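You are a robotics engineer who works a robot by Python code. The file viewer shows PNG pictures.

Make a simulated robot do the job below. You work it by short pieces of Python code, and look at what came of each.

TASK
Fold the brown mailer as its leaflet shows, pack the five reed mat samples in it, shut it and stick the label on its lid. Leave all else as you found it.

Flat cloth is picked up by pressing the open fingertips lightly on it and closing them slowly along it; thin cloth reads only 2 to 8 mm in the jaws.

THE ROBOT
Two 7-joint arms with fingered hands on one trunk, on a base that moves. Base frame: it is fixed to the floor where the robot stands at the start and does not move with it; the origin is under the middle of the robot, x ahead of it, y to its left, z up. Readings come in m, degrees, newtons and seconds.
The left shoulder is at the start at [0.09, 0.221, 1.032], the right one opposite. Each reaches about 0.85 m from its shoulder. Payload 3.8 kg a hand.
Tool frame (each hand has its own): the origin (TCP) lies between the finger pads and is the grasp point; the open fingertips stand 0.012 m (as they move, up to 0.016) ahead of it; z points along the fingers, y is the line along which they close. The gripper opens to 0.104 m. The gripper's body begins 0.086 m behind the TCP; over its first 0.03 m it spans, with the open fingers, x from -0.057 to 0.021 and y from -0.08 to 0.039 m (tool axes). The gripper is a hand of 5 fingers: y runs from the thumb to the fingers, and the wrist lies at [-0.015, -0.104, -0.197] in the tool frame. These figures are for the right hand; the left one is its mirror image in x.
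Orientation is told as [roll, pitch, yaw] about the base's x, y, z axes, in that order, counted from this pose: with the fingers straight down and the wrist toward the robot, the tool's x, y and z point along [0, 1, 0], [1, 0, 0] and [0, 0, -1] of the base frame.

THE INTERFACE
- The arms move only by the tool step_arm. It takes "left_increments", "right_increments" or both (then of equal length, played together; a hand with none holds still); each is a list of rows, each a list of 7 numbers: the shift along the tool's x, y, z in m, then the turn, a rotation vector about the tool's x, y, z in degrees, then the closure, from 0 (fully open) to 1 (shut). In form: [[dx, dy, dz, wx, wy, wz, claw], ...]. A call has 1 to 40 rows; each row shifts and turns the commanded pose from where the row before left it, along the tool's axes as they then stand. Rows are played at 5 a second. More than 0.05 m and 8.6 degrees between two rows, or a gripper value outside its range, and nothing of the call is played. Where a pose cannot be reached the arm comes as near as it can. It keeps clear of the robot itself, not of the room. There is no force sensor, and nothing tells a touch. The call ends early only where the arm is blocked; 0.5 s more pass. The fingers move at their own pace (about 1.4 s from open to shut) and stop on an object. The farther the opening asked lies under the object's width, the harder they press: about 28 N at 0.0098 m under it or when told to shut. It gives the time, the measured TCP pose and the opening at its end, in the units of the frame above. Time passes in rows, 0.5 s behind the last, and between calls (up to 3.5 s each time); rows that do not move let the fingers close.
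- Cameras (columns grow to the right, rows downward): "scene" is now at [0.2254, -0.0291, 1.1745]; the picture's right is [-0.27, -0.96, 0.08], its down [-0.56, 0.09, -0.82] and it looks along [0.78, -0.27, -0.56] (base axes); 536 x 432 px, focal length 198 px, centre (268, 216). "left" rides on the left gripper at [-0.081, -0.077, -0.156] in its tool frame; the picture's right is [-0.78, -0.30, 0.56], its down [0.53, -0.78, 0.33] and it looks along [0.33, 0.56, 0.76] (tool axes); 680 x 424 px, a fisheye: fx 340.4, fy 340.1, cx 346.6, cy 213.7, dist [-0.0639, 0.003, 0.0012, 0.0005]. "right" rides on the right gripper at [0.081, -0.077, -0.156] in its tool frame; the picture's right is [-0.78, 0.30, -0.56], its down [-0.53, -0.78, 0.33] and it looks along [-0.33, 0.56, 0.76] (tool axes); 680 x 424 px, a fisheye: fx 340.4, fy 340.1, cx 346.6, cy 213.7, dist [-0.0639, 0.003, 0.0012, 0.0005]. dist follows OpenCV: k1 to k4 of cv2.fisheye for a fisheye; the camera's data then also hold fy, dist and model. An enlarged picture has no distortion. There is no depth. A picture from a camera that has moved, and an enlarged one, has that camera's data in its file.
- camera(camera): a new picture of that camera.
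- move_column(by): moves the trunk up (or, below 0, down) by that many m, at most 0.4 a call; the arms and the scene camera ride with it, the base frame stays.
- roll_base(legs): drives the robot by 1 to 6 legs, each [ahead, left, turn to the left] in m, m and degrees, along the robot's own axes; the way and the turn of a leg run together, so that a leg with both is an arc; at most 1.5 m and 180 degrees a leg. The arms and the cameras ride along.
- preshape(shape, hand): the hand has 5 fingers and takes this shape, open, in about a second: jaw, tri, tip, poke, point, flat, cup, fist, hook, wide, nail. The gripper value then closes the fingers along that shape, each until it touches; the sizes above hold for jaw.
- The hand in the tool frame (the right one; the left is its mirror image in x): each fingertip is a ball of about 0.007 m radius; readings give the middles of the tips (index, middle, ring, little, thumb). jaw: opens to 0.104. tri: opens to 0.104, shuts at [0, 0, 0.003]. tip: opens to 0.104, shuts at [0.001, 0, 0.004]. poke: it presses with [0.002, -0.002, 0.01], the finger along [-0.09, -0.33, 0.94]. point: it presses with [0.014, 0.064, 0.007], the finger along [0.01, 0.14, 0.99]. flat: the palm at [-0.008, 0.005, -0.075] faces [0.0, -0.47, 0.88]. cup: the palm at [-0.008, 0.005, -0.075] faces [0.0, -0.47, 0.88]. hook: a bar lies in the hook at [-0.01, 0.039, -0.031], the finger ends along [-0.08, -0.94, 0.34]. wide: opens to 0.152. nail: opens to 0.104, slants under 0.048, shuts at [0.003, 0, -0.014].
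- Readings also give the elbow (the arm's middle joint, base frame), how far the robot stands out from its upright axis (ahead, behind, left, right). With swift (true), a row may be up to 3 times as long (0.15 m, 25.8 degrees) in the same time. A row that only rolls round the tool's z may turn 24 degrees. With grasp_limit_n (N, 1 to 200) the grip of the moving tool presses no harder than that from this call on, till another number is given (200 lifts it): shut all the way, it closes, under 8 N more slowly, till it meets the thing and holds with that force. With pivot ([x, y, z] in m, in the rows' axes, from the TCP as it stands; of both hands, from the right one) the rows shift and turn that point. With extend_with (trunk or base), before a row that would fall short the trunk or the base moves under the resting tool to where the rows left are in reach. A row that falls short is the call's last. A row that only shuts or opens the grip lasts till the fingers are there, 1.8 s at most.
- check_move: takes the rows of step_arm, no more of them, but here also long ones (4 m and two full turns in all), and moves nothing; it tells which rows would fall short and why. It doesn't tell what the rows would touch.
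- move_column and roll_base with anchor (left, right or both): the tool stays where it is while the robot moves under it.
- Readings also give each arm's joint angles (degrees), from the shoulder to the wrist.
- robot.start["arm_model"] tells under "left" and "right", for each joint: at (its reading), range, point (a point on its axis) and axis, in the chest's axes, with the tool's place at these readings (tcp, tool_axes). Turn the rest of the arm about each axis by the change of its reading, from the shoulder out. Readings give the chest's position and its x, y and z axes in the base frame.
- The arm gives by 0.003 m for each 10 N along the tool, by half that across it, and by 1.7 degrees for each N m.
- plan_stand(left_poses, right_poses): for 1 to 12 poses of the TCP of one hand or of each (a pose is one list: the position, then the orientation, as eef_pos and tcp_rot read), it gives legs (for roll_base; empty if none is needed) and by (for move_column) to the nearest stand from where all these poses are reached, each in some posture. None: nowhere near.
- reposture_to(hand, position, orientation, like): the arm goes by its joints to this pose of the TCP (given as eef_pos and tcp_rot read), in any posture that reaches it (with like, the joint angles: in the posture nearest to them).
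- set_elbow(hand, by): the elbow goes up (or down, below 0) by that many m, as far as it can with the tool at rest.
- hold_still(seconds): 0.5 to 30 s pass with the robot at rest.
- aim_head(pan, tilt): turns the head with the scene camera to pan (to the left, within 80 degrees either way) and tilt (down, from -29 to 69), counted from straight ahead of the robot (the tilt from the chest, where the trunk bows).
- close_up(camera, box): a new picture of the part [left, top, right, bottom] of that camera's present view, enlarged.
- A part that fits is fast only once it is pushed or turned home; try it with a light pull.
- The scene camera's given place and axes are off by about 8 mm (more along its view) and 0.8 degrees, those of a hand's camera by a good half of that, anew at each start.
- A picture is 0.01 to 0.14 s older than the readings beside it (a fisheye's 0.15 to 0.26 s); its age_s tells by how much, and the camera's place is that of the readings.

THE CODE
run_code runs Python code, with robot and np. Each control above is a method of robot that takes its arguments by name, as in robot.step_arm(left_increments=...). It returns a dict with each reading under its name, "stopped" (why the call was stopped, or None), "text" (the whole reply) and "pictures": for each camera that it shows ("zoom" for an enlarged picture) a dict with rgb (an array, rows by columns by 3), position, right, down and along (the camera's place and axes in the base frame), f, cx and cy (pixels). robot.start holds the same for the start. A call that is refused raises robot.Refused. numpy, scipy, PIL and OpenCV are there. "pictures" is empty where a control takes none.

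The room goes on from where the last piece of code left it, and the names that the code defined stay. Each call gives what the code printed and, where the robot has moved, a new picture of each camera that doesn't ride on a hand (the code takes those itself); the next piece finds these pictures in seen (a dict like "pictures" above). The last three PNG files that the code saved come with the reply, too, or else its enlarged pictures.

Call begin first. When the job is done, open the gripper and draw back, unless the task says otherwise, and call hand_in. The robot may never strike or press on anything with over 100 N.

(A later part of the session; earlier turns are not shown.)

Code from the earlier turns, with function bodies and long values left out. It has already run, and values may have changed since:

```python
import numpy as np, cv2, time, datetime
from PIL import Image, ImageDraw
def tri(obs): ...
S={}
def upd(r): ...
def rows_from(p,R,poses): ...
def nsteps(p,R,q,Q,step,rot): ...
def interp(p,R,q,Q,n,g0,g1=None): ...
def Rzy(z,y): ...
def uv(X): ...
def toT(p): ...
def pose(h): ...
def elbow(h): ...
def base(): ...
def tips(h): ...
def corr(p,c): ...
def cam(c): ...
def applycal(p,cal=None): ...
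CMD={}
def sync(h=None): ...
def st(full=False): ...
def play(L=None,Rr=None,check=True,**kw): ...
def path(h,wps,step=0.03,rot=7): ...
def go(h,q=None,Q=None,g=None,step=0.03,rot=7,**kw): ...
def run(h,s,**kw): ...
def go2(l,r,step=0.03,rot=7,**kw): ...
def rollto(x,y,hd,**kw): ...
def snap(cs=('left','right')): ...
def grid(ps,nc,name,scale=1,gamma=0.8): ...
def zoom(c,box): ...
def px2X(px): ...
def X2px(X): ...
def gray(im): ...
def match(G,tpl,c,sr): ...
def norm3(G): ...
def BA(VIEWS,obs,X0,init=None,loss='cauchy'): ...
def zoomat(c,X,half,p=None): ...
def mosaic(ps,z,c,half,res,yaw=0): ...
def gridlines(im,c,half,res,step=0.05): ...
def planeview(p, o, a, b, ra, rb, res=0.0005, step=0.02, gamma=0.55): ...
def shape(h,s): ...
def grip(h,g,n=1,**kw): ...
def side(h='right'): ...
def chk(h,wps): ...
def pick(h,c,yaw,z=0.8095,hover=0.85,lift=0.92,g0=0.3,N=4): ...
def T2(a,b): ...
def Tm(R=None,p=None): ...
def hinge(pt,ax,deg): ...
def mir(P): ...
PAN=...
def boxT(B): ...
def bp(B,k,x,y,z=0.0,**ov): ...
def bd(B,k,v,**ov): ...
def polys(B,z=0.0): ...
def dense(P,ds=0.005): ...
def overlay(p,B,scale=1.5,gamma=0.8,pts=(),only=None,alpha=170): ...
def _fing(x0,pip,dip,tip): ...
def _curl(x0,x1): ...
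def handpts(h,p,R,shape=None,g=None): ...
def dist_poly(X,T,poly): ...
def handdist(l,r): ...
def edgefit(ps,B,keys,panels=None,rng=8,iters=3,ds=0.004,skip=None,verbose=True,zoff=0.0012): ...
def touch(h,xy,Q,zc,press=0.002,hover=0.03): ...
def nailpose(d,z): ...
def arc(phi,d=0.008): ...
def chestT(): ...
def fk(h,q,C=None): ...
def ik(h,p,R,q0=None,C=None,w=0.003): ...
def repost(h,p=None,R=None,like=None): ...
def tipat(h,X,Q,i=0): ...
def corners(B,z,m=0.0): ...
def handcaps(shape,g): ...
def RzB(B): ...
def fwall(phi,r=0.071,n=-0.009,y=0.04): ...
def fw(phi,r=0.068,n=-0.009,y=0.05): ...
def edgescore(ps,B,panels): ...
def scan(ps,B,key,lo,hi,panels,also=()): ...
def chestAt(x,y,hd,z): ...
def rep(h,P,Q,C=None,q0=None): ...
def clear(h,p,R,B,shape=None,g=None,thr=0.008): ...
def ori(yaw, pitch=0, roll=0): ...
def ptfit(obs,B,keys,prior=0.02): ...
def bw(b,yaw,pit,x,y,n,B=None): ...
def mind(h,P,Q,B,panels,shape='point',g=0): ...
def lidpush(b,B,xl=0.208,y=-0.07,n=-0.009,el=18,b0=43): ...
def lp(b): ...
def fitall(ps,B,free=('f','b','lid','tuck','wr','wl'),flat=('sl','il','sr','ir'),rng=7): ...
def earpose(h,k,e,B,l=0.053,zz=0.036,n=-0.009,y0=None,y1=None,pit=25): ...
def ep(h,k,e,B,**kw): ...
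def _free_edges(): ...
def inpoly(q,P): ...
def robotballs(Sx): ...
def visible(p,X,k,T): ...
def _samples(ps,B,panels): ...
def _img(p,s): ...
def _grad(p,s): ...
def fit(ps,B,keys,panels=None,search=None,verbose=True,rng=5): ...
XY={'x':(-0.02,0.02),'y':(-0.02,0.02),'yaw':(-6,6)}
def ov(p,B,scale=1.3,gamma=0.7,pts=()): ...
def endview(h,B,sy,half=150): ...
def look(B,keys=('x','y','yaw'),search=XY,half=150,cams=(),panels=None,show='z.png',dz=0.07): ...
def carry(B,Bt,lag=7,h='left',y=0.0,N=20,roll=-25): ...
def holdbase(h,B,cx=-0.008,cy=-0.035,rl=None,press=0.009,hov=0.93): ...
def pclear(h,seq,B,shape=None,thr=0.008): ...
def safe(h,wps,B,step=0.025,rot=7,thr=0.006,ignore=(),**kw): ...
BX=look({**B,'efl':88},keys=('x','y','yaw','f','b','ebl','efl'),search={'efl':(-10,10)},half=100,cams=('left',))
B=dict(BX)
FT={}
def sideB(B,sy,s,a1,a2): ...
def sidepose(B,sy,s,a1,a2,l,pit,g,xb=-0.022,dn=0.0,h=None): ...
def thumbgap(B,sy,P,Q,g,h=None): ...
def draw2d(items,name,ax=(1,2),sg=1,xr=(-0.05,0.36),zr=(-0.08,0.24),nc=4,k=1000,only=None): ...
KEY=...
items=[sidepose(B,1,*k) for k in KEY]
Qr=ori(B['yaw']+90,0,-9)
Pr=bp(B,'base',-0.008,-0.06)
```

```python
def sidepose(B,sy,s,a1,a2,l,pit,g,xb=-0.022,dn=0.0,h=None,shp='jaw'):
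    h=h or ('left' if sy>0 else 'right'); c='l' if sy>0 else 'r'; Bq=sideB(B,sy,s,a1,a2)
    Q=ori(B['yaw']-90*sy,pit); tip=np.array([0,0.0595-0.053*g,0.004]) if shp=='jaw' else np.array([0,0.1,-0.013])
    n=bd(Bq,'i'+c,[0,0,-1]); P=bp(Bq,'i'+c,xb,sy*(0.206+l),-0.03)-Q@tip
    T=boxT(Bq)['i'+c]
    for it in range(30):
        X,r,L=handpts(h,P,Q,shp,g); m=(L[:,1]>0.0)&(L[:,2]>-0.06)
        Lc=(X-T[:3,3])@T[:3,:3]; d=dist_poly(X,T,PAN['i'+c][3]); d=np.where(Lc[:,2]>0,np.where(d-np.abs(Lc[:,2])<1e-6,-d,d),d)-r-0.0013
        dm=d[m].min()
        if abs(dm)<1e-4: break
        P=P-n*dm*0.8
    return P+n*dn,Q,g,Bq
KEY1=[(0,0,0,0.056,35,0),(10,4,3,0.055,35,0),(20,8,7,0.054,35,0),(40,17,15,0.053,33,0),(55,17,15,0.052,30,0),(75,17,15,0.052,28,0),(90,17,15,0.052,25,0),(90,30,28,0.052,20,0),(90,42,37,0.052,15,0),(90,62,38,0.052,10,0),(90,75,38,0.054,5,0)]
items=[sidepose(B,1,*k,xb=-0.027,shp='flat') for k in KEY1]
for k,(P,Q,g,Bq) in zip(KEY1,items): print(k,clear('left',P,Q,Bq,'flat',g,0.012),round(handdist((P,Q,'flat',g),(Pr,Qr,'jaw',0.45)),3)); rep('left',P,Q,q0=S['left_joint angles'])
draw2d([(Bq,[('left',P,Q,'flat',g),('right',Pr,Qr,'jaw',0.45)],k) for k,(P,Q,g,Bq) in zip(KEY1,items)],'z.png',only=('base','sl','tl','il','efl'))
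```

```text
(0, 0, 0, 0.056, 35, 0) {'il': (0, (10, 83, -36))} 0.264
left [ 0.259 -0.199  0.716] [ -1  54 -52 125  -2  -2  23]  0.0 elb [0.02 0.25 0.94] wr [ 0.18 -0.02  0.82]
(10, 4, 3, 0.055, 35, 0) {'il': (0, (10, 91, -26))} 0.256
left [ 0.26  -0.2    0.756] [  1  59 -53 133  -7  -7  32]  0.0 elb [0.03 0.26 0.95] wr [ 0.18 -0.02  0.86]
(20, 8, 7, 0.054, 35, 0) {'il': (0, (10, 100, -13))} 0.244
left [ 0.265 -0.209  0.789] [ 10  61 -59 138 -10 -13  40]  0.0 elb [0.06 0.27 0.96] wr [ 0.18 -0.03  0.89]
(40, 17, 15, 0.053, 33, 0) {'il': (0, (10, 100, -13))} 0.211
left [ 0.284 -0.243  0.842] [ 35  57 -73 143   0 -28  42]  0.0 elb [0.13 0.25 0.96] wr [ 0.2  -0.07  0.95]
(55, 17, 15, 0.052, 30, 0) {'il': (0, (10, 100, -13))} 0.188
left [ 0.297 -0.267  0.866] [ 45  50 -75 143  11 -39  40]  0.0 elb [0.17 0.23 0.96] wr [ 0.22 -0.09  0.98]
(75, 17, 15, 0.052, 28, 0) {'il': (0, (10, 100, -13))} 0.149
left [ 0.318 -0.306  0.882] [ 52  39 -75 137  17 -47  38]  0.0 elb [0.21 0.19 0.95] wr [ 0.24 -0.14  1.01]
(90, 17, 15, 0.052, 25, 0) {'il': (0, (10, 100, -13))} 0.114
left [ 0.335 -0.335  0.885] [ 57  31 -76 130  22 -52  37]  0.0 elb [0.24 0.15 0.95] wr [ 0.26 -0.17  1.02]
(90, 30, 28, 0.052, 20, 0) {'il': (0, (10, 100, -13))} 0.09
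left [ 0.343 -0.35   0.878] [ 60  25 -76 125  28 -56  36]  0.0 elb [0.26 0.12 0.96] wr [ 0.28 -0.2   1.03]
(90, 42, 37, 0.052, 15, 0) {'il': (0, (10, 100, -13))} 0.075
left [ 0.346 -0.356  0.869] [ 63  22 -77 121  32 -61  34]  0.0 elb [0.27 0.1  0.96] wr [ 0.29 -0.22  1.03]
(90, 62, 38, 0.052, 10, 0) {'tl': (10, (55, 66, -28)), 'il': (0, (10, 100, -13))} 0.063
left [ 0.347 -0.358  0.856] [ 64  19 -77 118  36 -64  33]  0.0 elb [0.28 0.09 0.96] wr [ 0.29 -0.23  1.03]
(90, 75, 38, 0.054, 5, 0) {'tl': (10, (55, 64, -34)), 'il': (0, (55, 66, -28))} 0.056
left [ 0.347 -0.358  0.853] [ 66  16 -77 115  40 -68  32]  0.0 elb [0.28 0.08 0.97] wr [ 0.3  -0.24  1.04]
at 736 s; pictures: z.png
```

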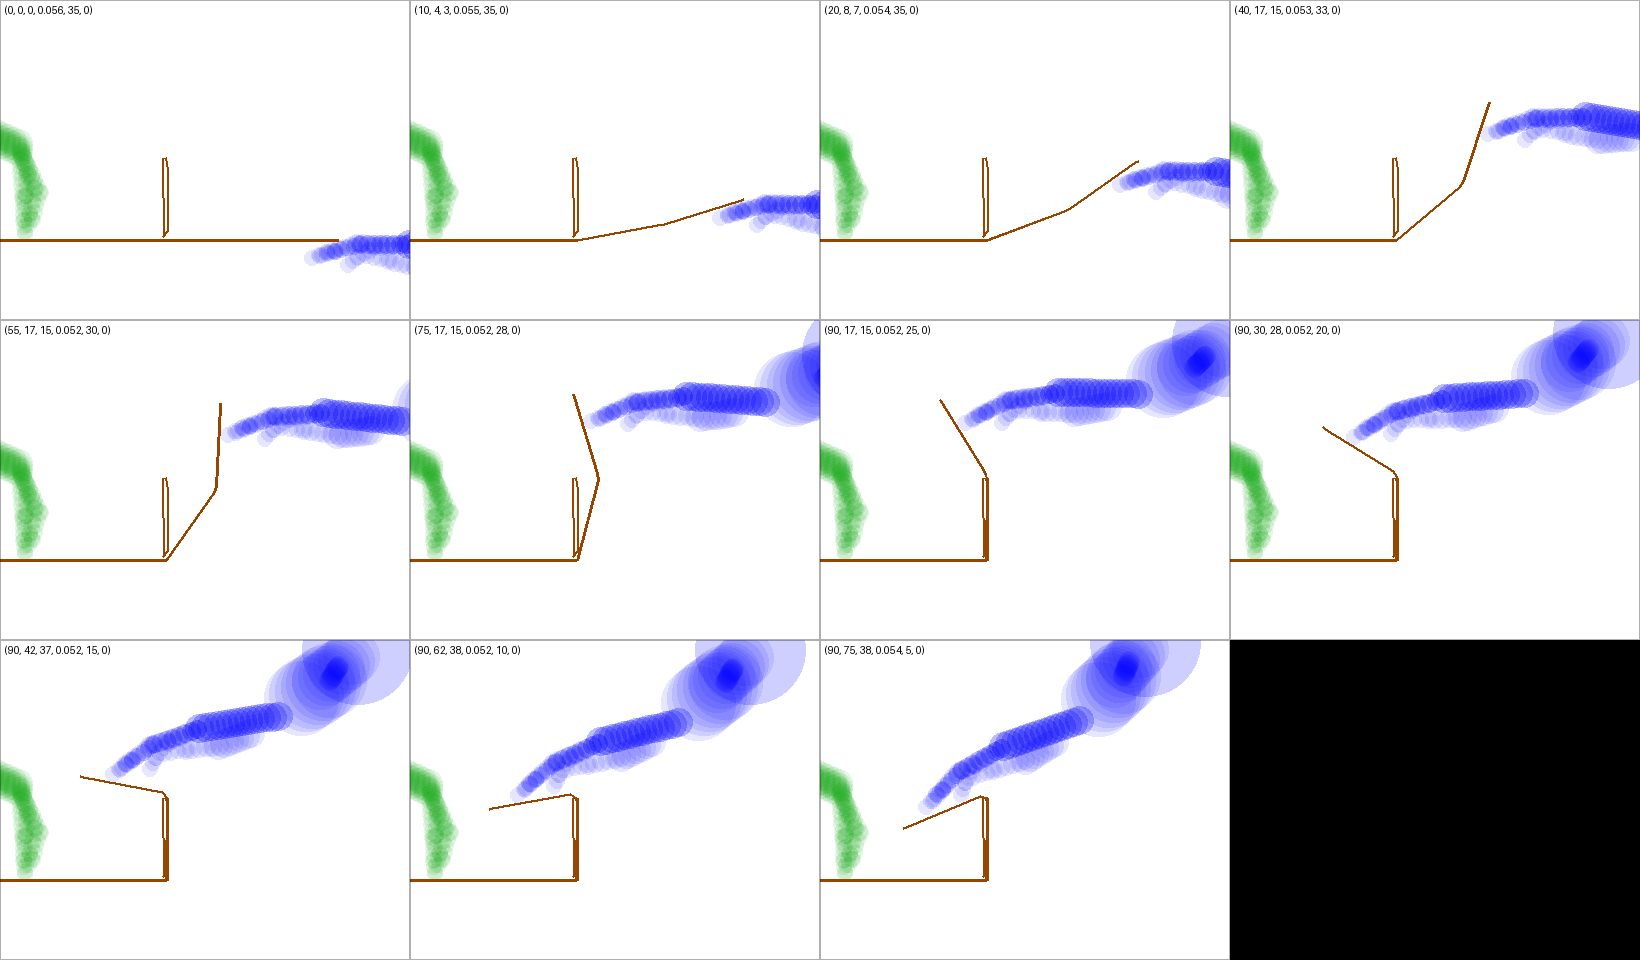

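```python
sync('right'); go('right',pose('right')[0]+[0,0,0.012],step=0.004); go('right',pose('right')[0]+[0,0,0.10],step=0.025)
rollto(-0.045,-0.175,0,anchor='both')
shape('left','flat'); sync()
BX=look(BX,keys=('x','y','yaw','f','b','efl','ebl'),search=XY,half=130,cams=('left','right')); B=dict(BX)
def holdbase(h,B,cx=-0.008,cy=-0.035,g=0.0,rl=None,press=0.009,hov=0.91):
    sg=1 if h=='right' else -1; rl=-9*sg if rl is None else rl
    Q=ori(B['yaw']+90*sg,0,rl); P=bp(B,'base',cx,cy); zc=0.8135
    safe(h,[([P[0],P[1],hov],Q,g)],B); sync(h)
    safe(h,[([P[0],P[1],0.826],Q)],B,step=0.02,thr=0.004); sync(h)
    go(h,[P[0],P[1],zc-press],Q,step=0.005); print('hold',pose(h)[0],'cmd',zc-press)
holdbase('right',B,cy=-0.056,g=0.4); st()
```

```text
fit {'x': 0.4447, 'y': -0.4794, 'yaw': 29.1, 'f': 83.3, 'b': 86.9, 'efl': 84.3, 'ebl': 88.2} inl 0.96 1240
clear {}
clear {'efr': (7, (0, -36, -52), 4), 'base': (12, (6, 38, 3), 4)}
hold [ 0.4624 -0.5326  0.8157] cmd 0.8045
left: p=[ 0.3014 -0.2731  0.8509] rpy=[  0.3 -24.8 -60.8] w=0.0 flat elb=[0.185 0.209 0.95 ] q=[52.1, 40.1, -76.7, 133.7, 18.8, -45.2, 36.4] err=[-0.9  0.5  0.2]mm 0.1deg
right: p=[ 0.4624 -0.5326  0.8157] rpy=[ -9.4  -0.7 119.2] w=0.0635 jaw elb=[ 0.173 -0.615  1.009] q=[57.3, 51.1, -38.0, 64.5, 98.3, -102.8, -116.1] err=[-2.6 -0.4 11.2]mm 0.8deg
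base [-0.0454 -0.1743 -0.3   ] chest [-0.0294 -0.1729  1.1303] t 747.0
at 747 s; pictures: scene, z.png
```

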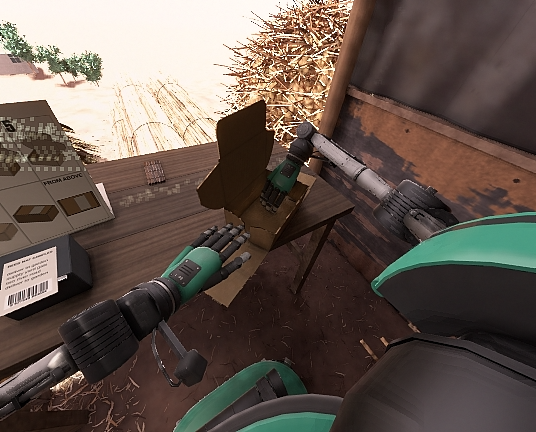

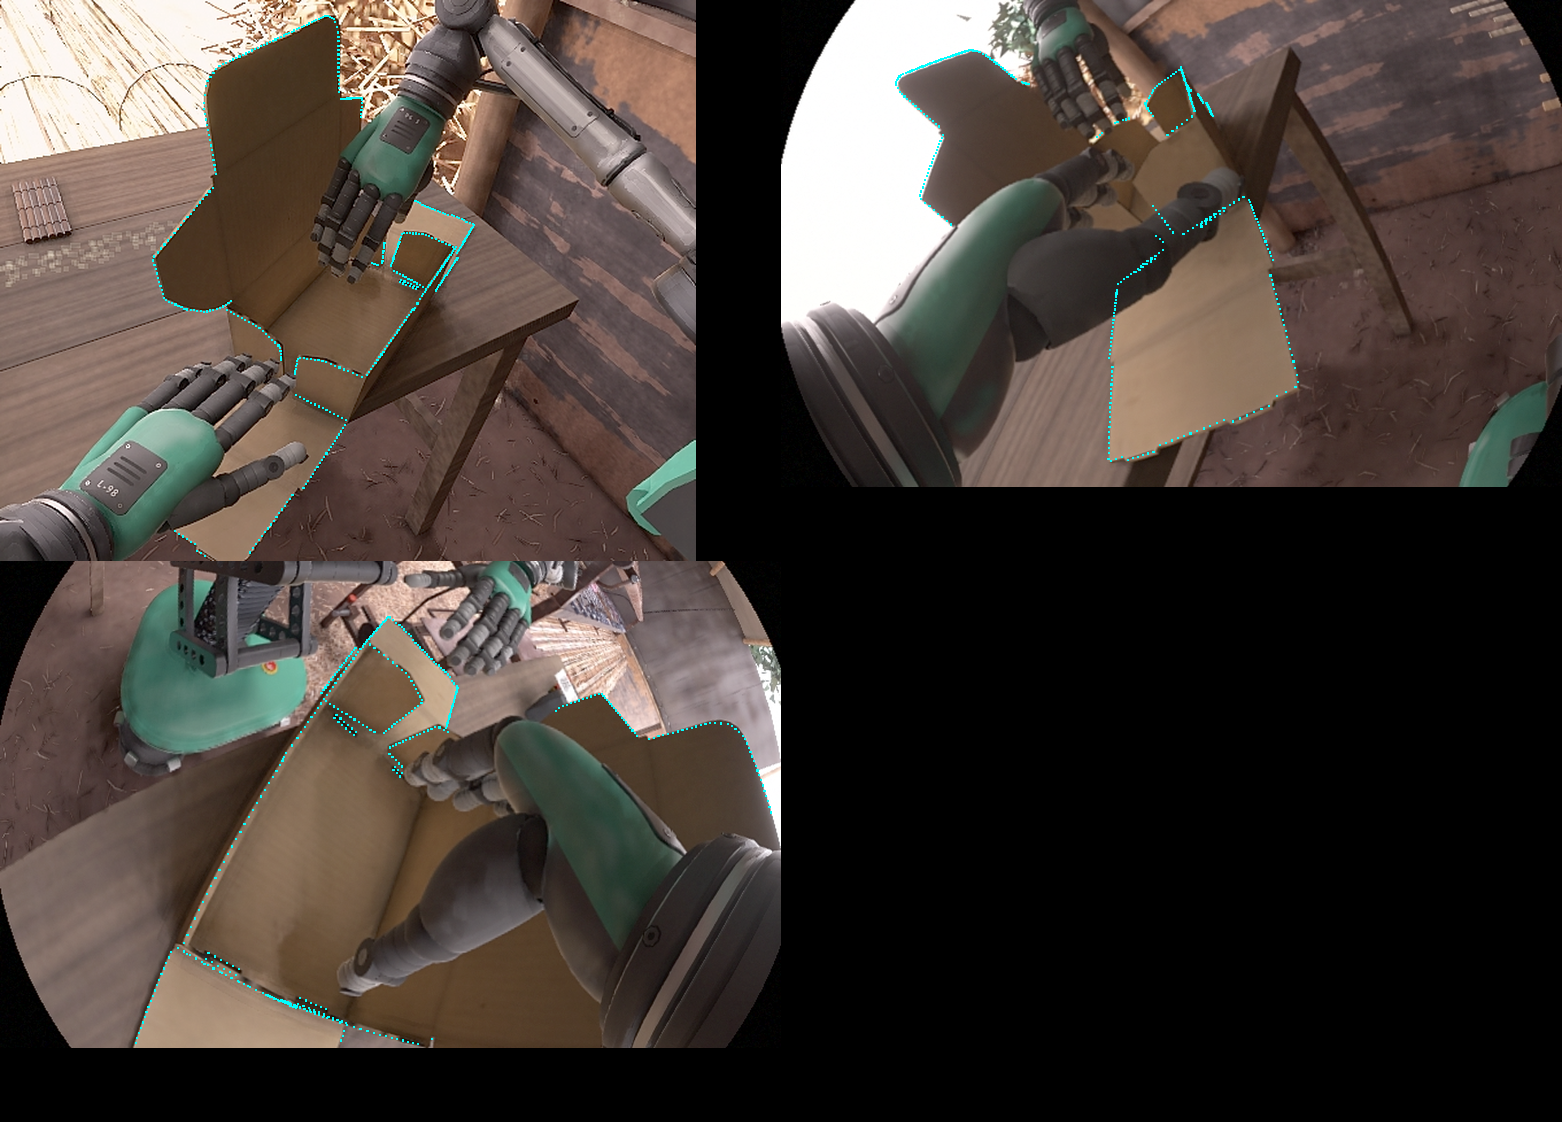

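```python
go('right',CMD['right'][0]+[0,0,0.003])
KEY1=[(0,0,0,0.056,29,0),(10,4,3,0.055,29,0),(20,8,7,0.054,29,0),(40,17,15,0.053,29,0),(55,17,15,0.052,29,0),(75,17,15,0.052,28,0),(90,17,15,0.052,25,0),(90,30,28,0.052,20,0),(90,42,37,0.052,15,0),(90,62,38,0.052,10,0),(90,75,38,0.054,7,0)]
P,Q,_,_=sidepose(B,1,*KEY1[0],xb=-0.027,shp='flat'); ey=bd(B,'base',[0,1,0]); ez=np.array([0,0,1.])
safe('left',[(P+ey*0.045+ez*0.075,Q),(P+ey*0.045-ez*0.008,Q)],B); sync('left')
safe('left',[(P-ez*0.006,Q)],B,step=0.012,thr=0.003); st()
z=zoomat('scene',bp(B,'base',0,0.2,0.0),110); grid([ov(z,B),ov(cam('left'),B,1.15)],2,'z.png',1,1)
```

```text
clear {}
clear {'il': (6, (10, 80, -40), 3)}
left: p=[ 0.2533 -0.1917  0.7126] rpy=[  0.3 -28.9 -61.3] w=0.0 flat elb=[0.064 0.27  0.94 ] q=[22.4, 55.1, -72.2, 125.6, -14.6, -14.3, 45.7] err=[-0.9  1.  -2.1]mm 0.4deg
right: p=[ 0.4633 -0.5324  0.8145] rpy=[ -9.3  -0.4 119.1] w=0.0557 jaw elb=[ 0.172 -0.614  1.006] q=[57.2, 51.3, -37.9, 65.0, 98.2, -102.6, -115.8] err=[-1.7 -0.2  7. ]mm 0.5deg
base [-0.0455 -0.1742 -0.3   ] chest [-0.0274 -0.1744  1.1294] t 752.0
at 752 s; pictures: scene, z.png
```

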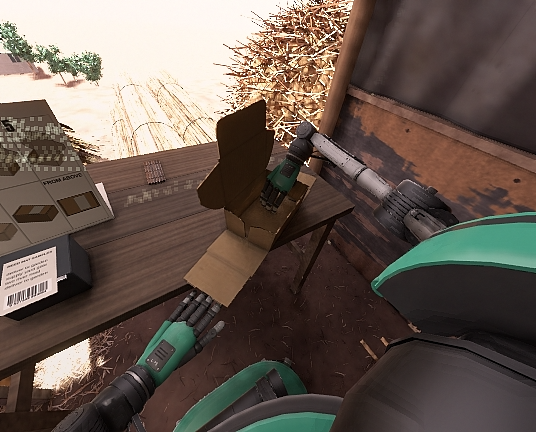

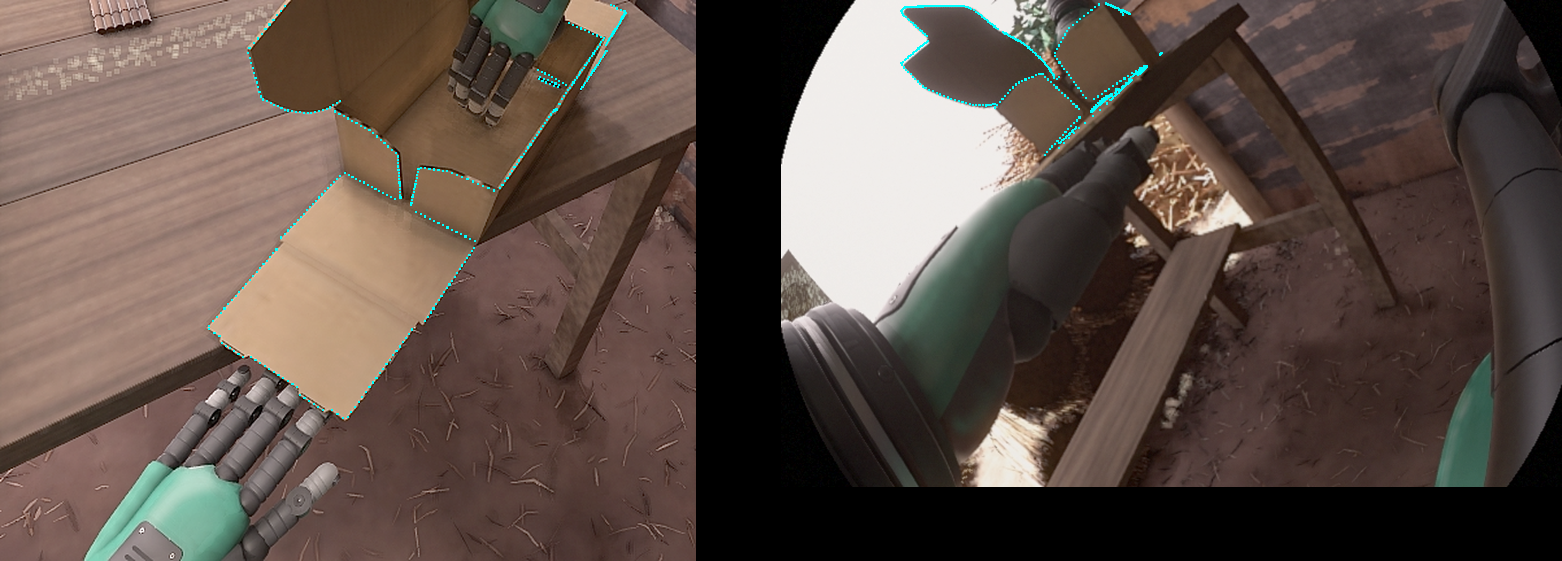

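```python
def keyseq(B,sy,K,n=3,**kw):
    K=np.array(K,float); out=[]
    for a,b in zip(K[:-1],K[1:]):
        for i in range(1,n+1): out.append(sidepose(B,sy,*(a+(b-a)*i/n),**kw)[:3])
    return out
def lookside(B,sy,s,a1,a2,cams=('left','right'),half=110,xy=True,rng=12):
    c='l' if sy>0 else 'r'; Bq=sideB(B,sy,s,a1,a2)
    z=zoomat('scene',bp(B,'base',0,sy*0.1,0.07),half); ps=[z]+[cam(k) for k in cams]
    if xy: Bq=fit(ps,Bq,('x','y','yaw','f','b'),[k for k in PAN if k not in('s'+c,'t'+c,'i'+c)],verbose=False)
    Bq=fit(ps,Bq,('s'+c,'t'+c,'i'+c),('s'+c,'t'+c,'i'+c),{'s'+c:(-rng,rng),'t'+c:(-rng*1.5,rng*1.5)})
    print({k:round(Bq[k],4 if k in'xy' else 1) for k in('x','y','yaw','f','b')})
    grid([ov(p,Bq,1.3 if p is z else 1.15) for p in ps],2,'z.png',1,1); return Bq
sync('left')
run('left',keyseq(B,1,[KEY1[0]]+KEY1[:5],3,xb=-0.027,shp='flat'))
B1=lookside(B,1,55,17,15); st()
```

```text
fit {'sl': 65.9, 'tl': 0.5, 'il': 13.6} inl 0.99 202
{'x': 0.4452, 'y': -0.4801, 'yaw': 29.1, 'f': 83.0, 'b': 86.9}
left: p=[ 0.296  -0.269   0.8674] rpy=[ -0.2 -29.3 -60.6] w=0.0 flat elb=[0.176 0.23  0.958] q=[52.7, 43.9, -77.8, 136.9, 13.9, -40.8, 41.4] err=[ 0.8 -2.7  0.5]mm 0.4deg
right: p=[ 0.4631 -0.5317  0.8145] rpy=[ -9.2  -0.6 119.1] w=0.0583 jaw elb=[ 0.172 -0.613  1.006] q=[57.2, 51.1, -38.0, 64.7, 98.2, -102.8, -116.0] err=[-1.9  0.5  7. ]mm 0.6deg
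base [-0.0454 -0.1743 -0.3   ] chest [-0.028  -0.1739  1.13  ] t 756.2
at 756 s; pictures: scene, z.png
```

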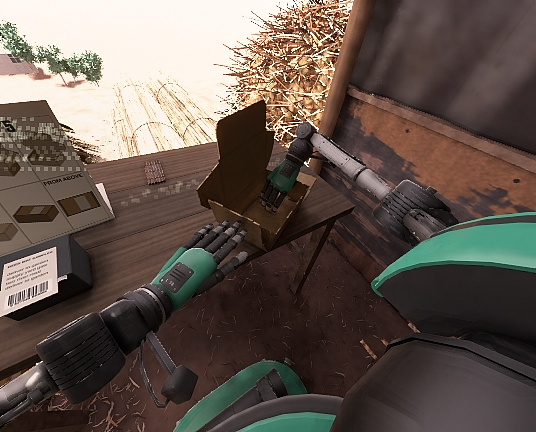

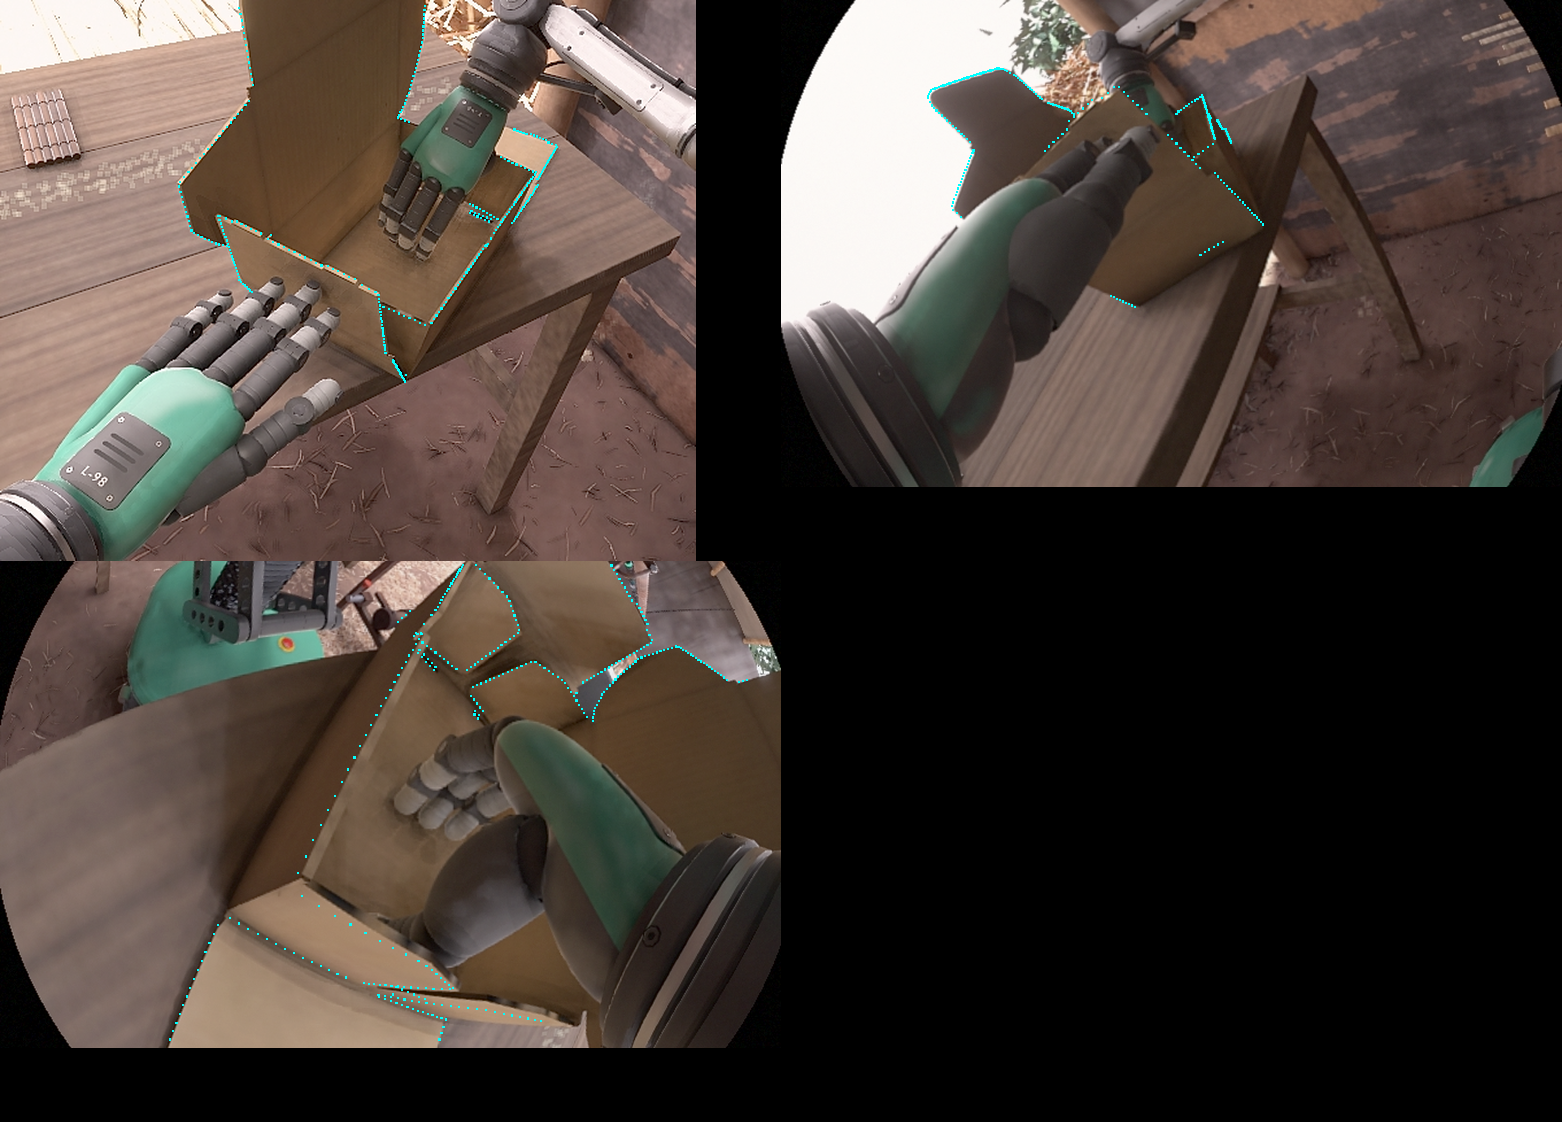

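```python
sync('left')
run('left',keyseq(B,1,KEY1[4:8],3,xb=-0.027,shp='flat'))
B1=lookside(B,1,90,30,28); st()
```

```text
fit {'sl': 93.3, 'tl': 12.8, 'il': 32.0} inl 0.96 205
{'x': 0.4452, 'y': -0.4796, 'yaw': 29.0, 'f': 82.8, 'b': 87.1}
left: p=[ 0.3405 -0.3493  0.8789] rpy=[  0.3 -20.4 -61.2] w=0.0 flat elb=[0.252 0.128 0.976] q=[66.5, 22.0, -79.2, 118.6, 29.9, -52.7, 37.4] err=[-1.   0.3  0.7]mm 0.5deg
right: p=[ 0.4631 -0.5318  0.8145] rpy=[ -9.2  -0.6 119.1] w=0.0583 jaw elb=[ 0.173 -0.615  1.006] q=[57.2, 51.1, -38.0, 64.6, 98.2, -102.7, -116.0] err=[-1.9  0.4  7. ]mm 0.6deg
base [-0.0454 -0.1743 -0.3   ] chest [-0.0283 -0.1739  1.1302] t 758.5
at 759 s; pictures: scene, z.png
```

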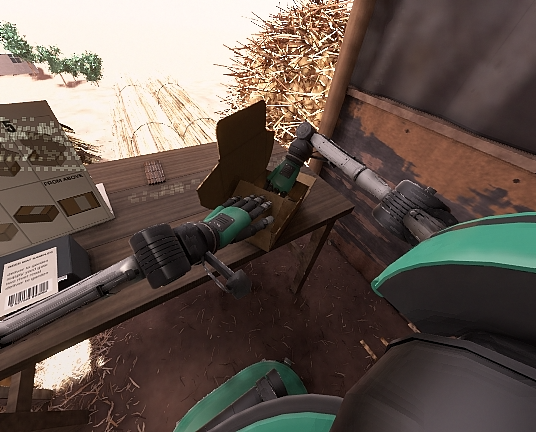

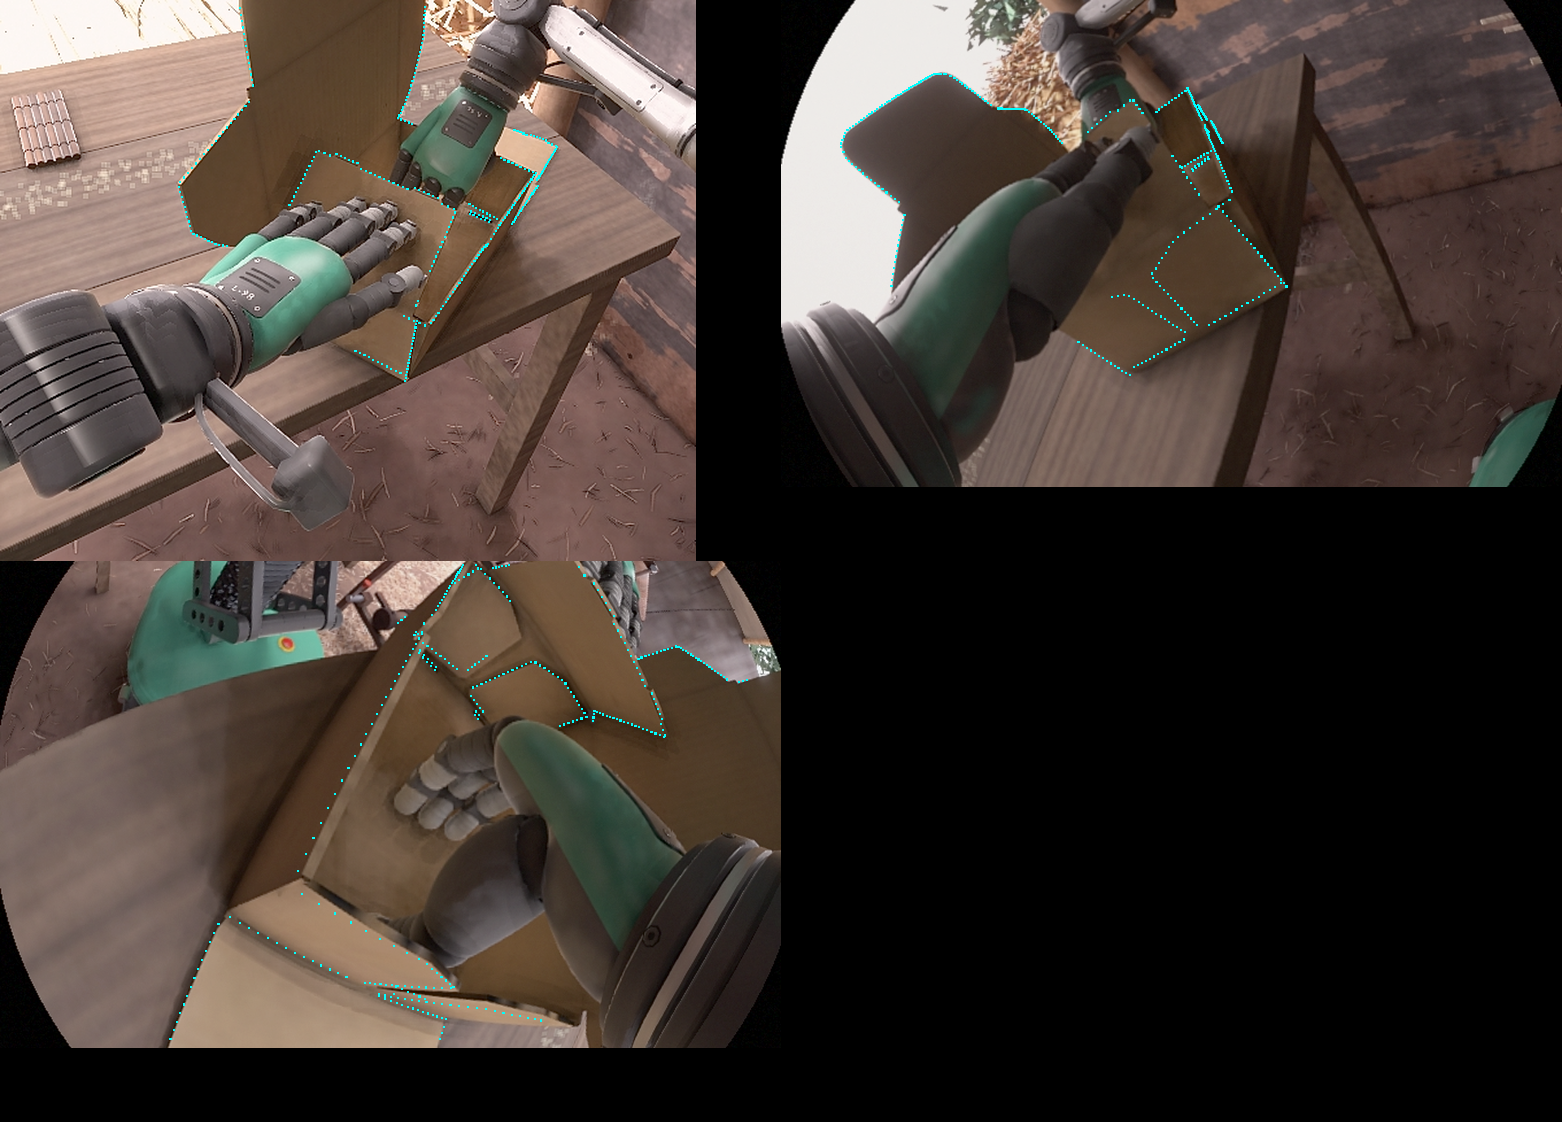

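```python
sync('left')
run('left',keyseq(B,1,KEY1[7:11],3,xb=-0.027,shp='flat'))
B1=lookside(B,1,92,60,45); st()
zl=zoomat('left',bp(B,'base',-0.066,0.113,0.08),60); zs=zoomat('scene',bp(B,'base',-0.066,0.1,0.07),45); zr=zoomat('right',bp(B,'base',0.0,0.1,0.06),130)
grid([zl,zs,zr],2,'z2.png',1.1,0.6)
```

```text
fit {'sl': 90.7, 'tl': 57.7, 'il': 44.5} inl 0.98 138
{'x': 0.4452, 'y': -0.4794, 'yaw': 29.1, 'f': 83.4, 'b': 87.0}
left: p=[ 0.3478 -0.3578  0.849 ] rpy=[ -0.2  -6.7 -61. ] w=0.0 flat elb=[0.27  0.087 0.989] q=[71.5, 13.5, -80.9, 107.4, 42.3, -61.3, 32.5] err=[ 1.2  0.9 -1.9]mm 0.4deg
right: p=[ 0.4631 -0.5317  0.8145] rpy=[ -9.2  -0.6 119.1] w=0.0582 jaw elb=[ 0.173 -0.615  1.006] q=[57.2, 51.1, -38.0, 64.6, 98.2, -102.7, -116.1] err=[-1.9  0.5  7. ]mm 0.6deg
base [-0.0454 -0.1743 -0.3   ] chest [-0.0283 -0.1739  1.1302] t 760.9
at 761 s; pictures: scene, z.png, z2.png
```

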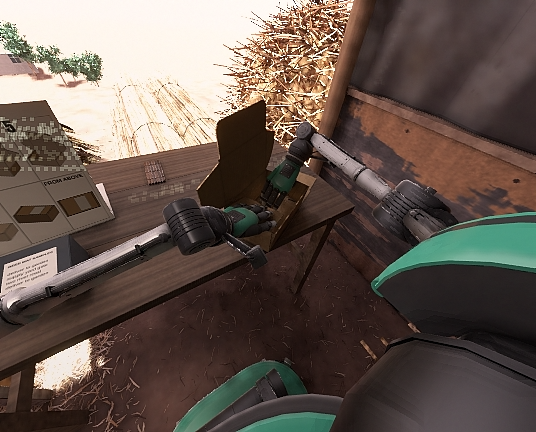

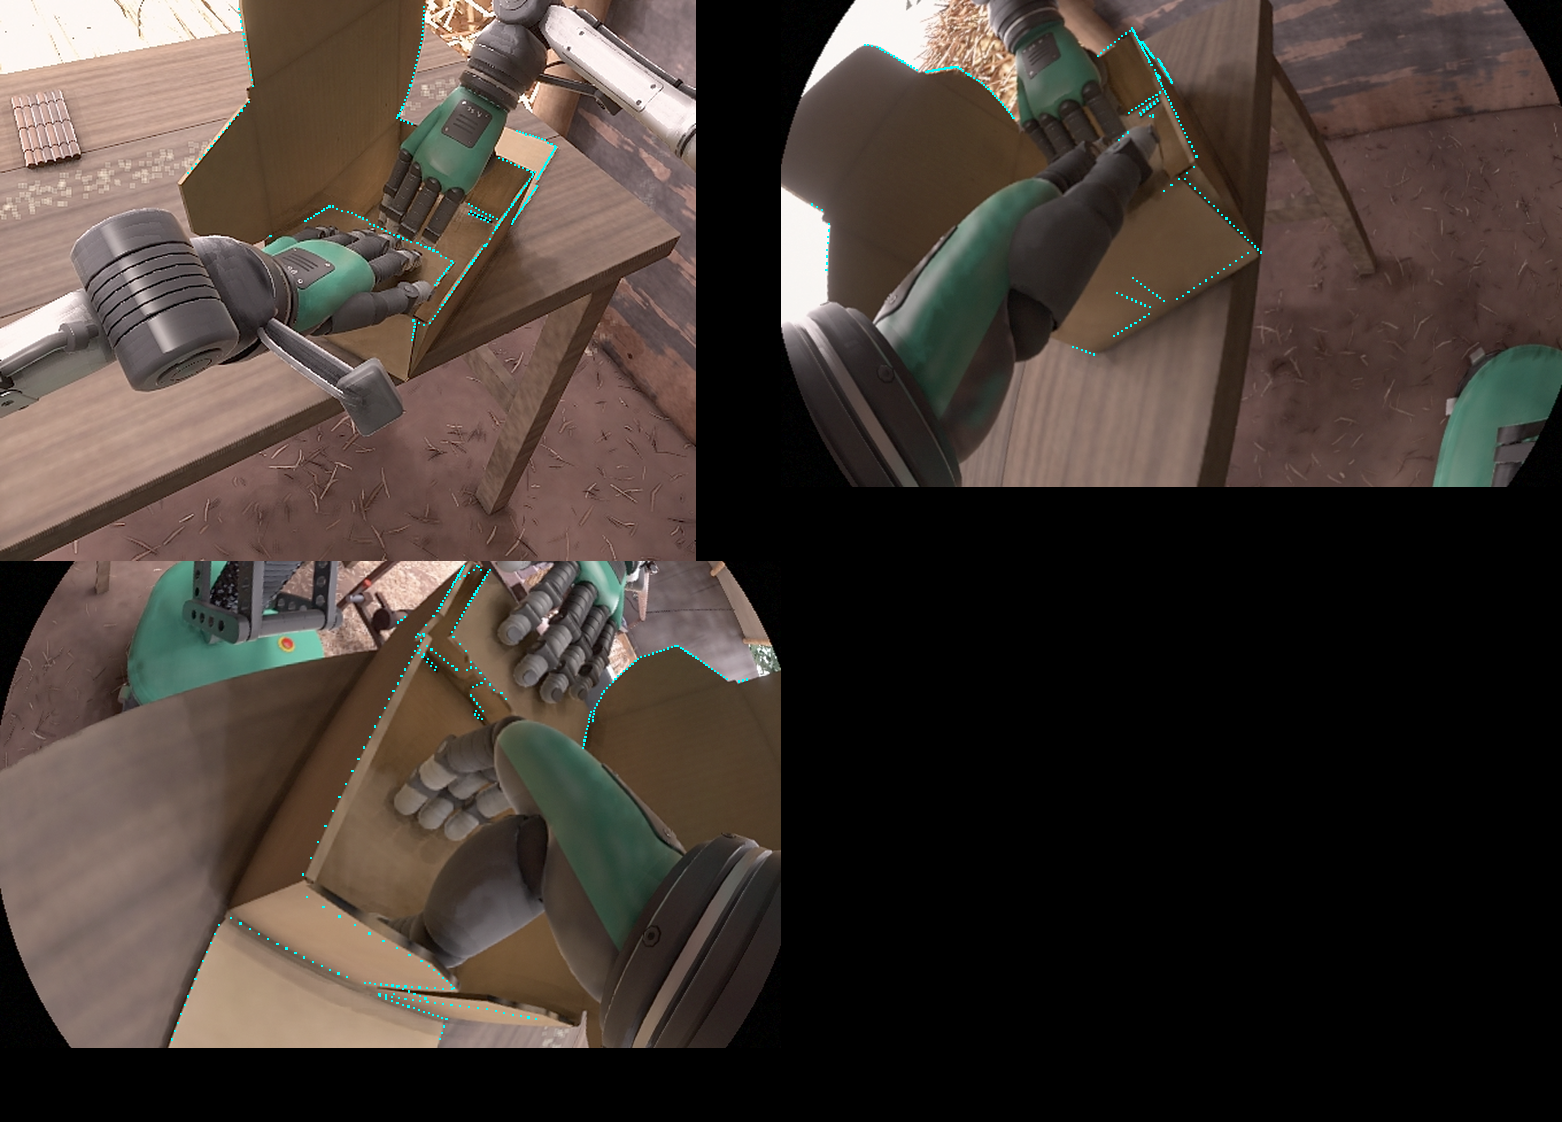

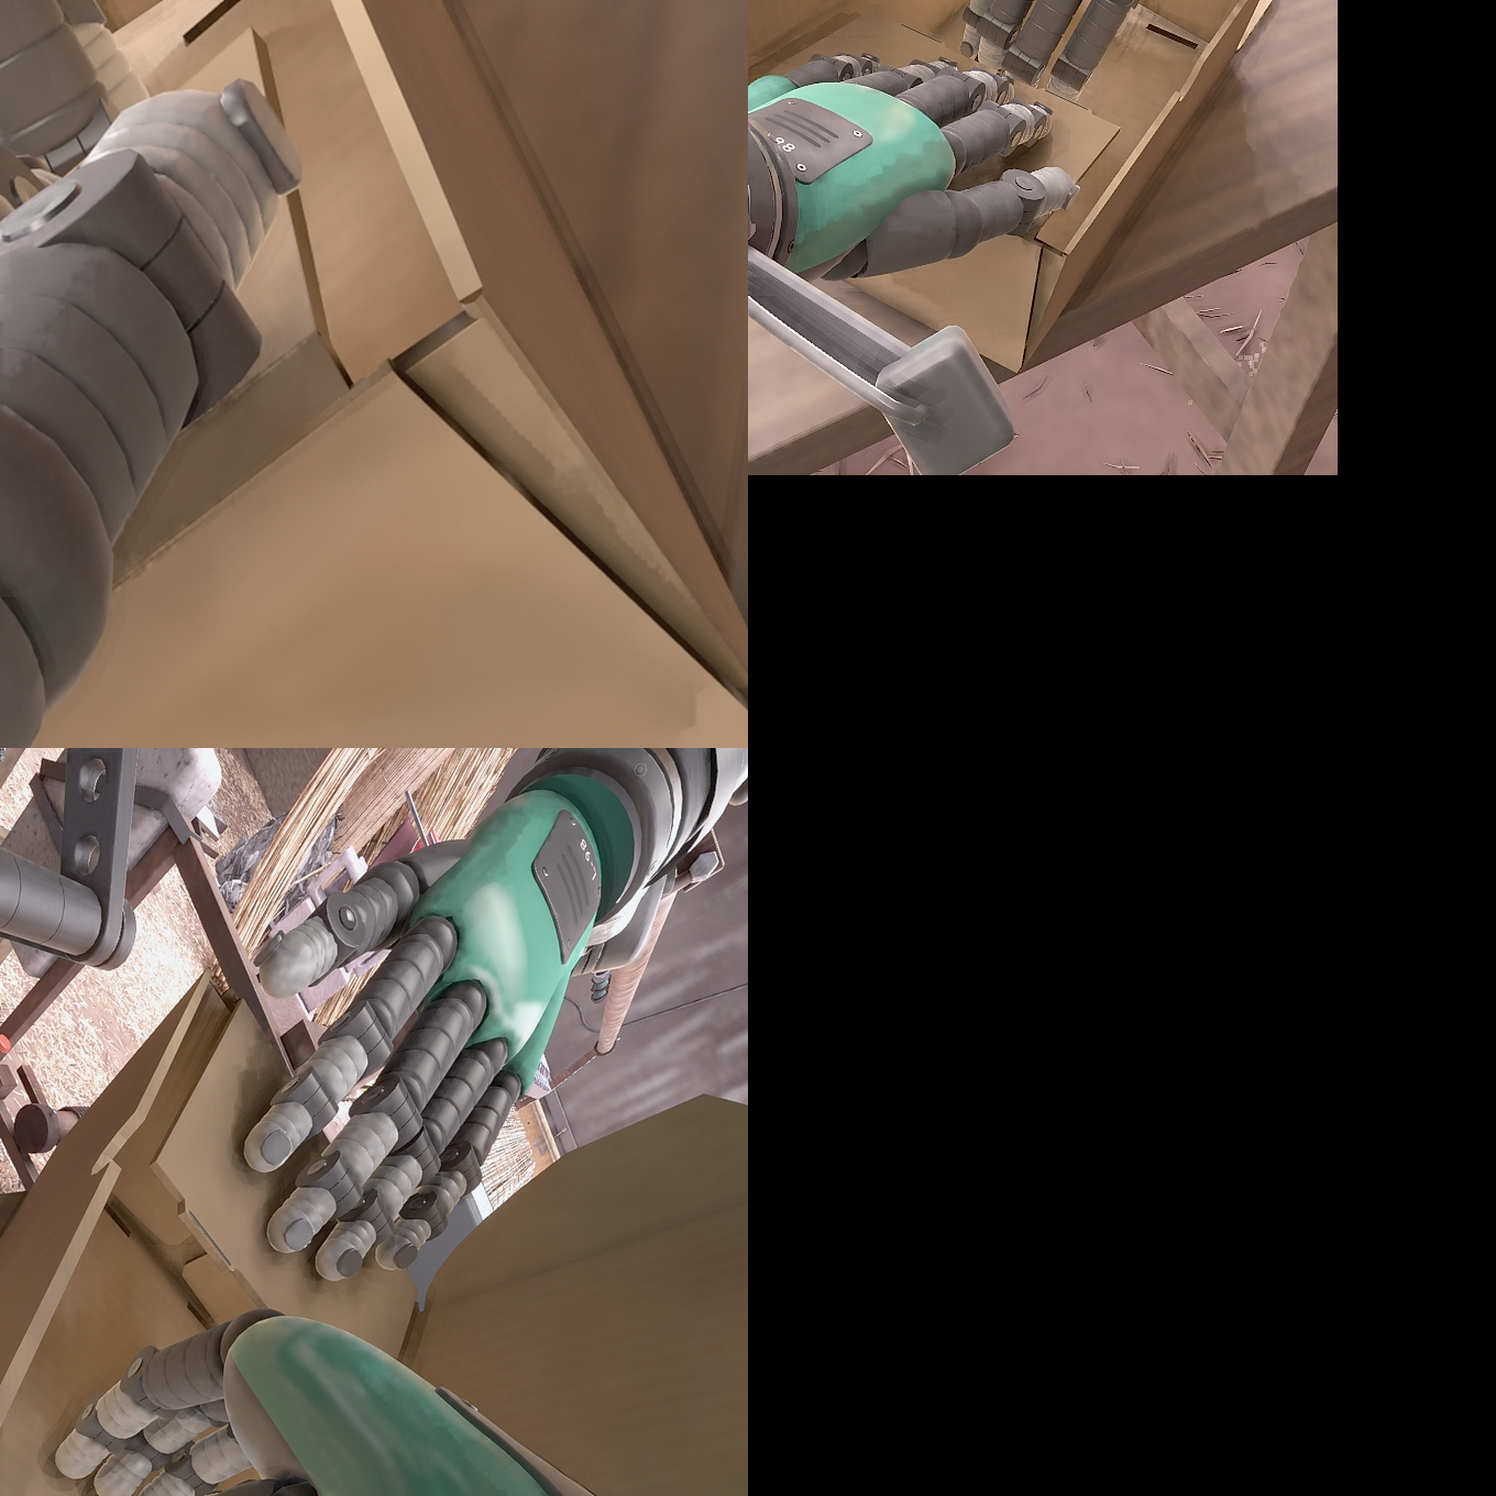

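```python
back=[KEY1[10],KEY1[9],KEY1[8],(85,35,25,0.052,18,0),(75,28,12,0.052,22,0),(60,20,0,0.052,25,0),(45,10,0,0.054,27,0)]
run('left',keyseq(B,1,back,3,xb=-0.027,shp='flat'))
B1=lookside(B,1,58,25,5,rng=16); st()
```

```text
fit {'sl': 65.4, 'tl': 47.2, 'il': 8.2} inl 0.97 230
{'x': 0.4451, 'y': -0.4796, 'yaw': 29.0, 'f': 83.3, 'b': 86.9}
left: p=[ 0.2747 -0.2277  0.8478] rpy=[ -0.3 -26.8 -60.8] w=0.0 flat elb=[0.148 0.262 0.976] q=[49.8, 53.4, -79.4, 141.6, 12.5, -37.0, 41.2] err=[-0.3  2.4  0.4]mm 0.3deg
right: p=[ 0.4632 -0.5319  0.8145] rpy=[ -9.2  -0.6 119.1] w=0.0582 jaw elb=[ 0.173 -0.615  1.006] q=[57.2, 51.0, -38.0, 64.6, 98.2, -102.7, -116.1] err=[-1.8  0.4  7. ]mm 0.6deg
base [-0.0454 -0.1743 -0.3   ] chest [-0.0282 -0.174   1.1304] t 765.0
at 765 s; pictures: scene, z.png
```

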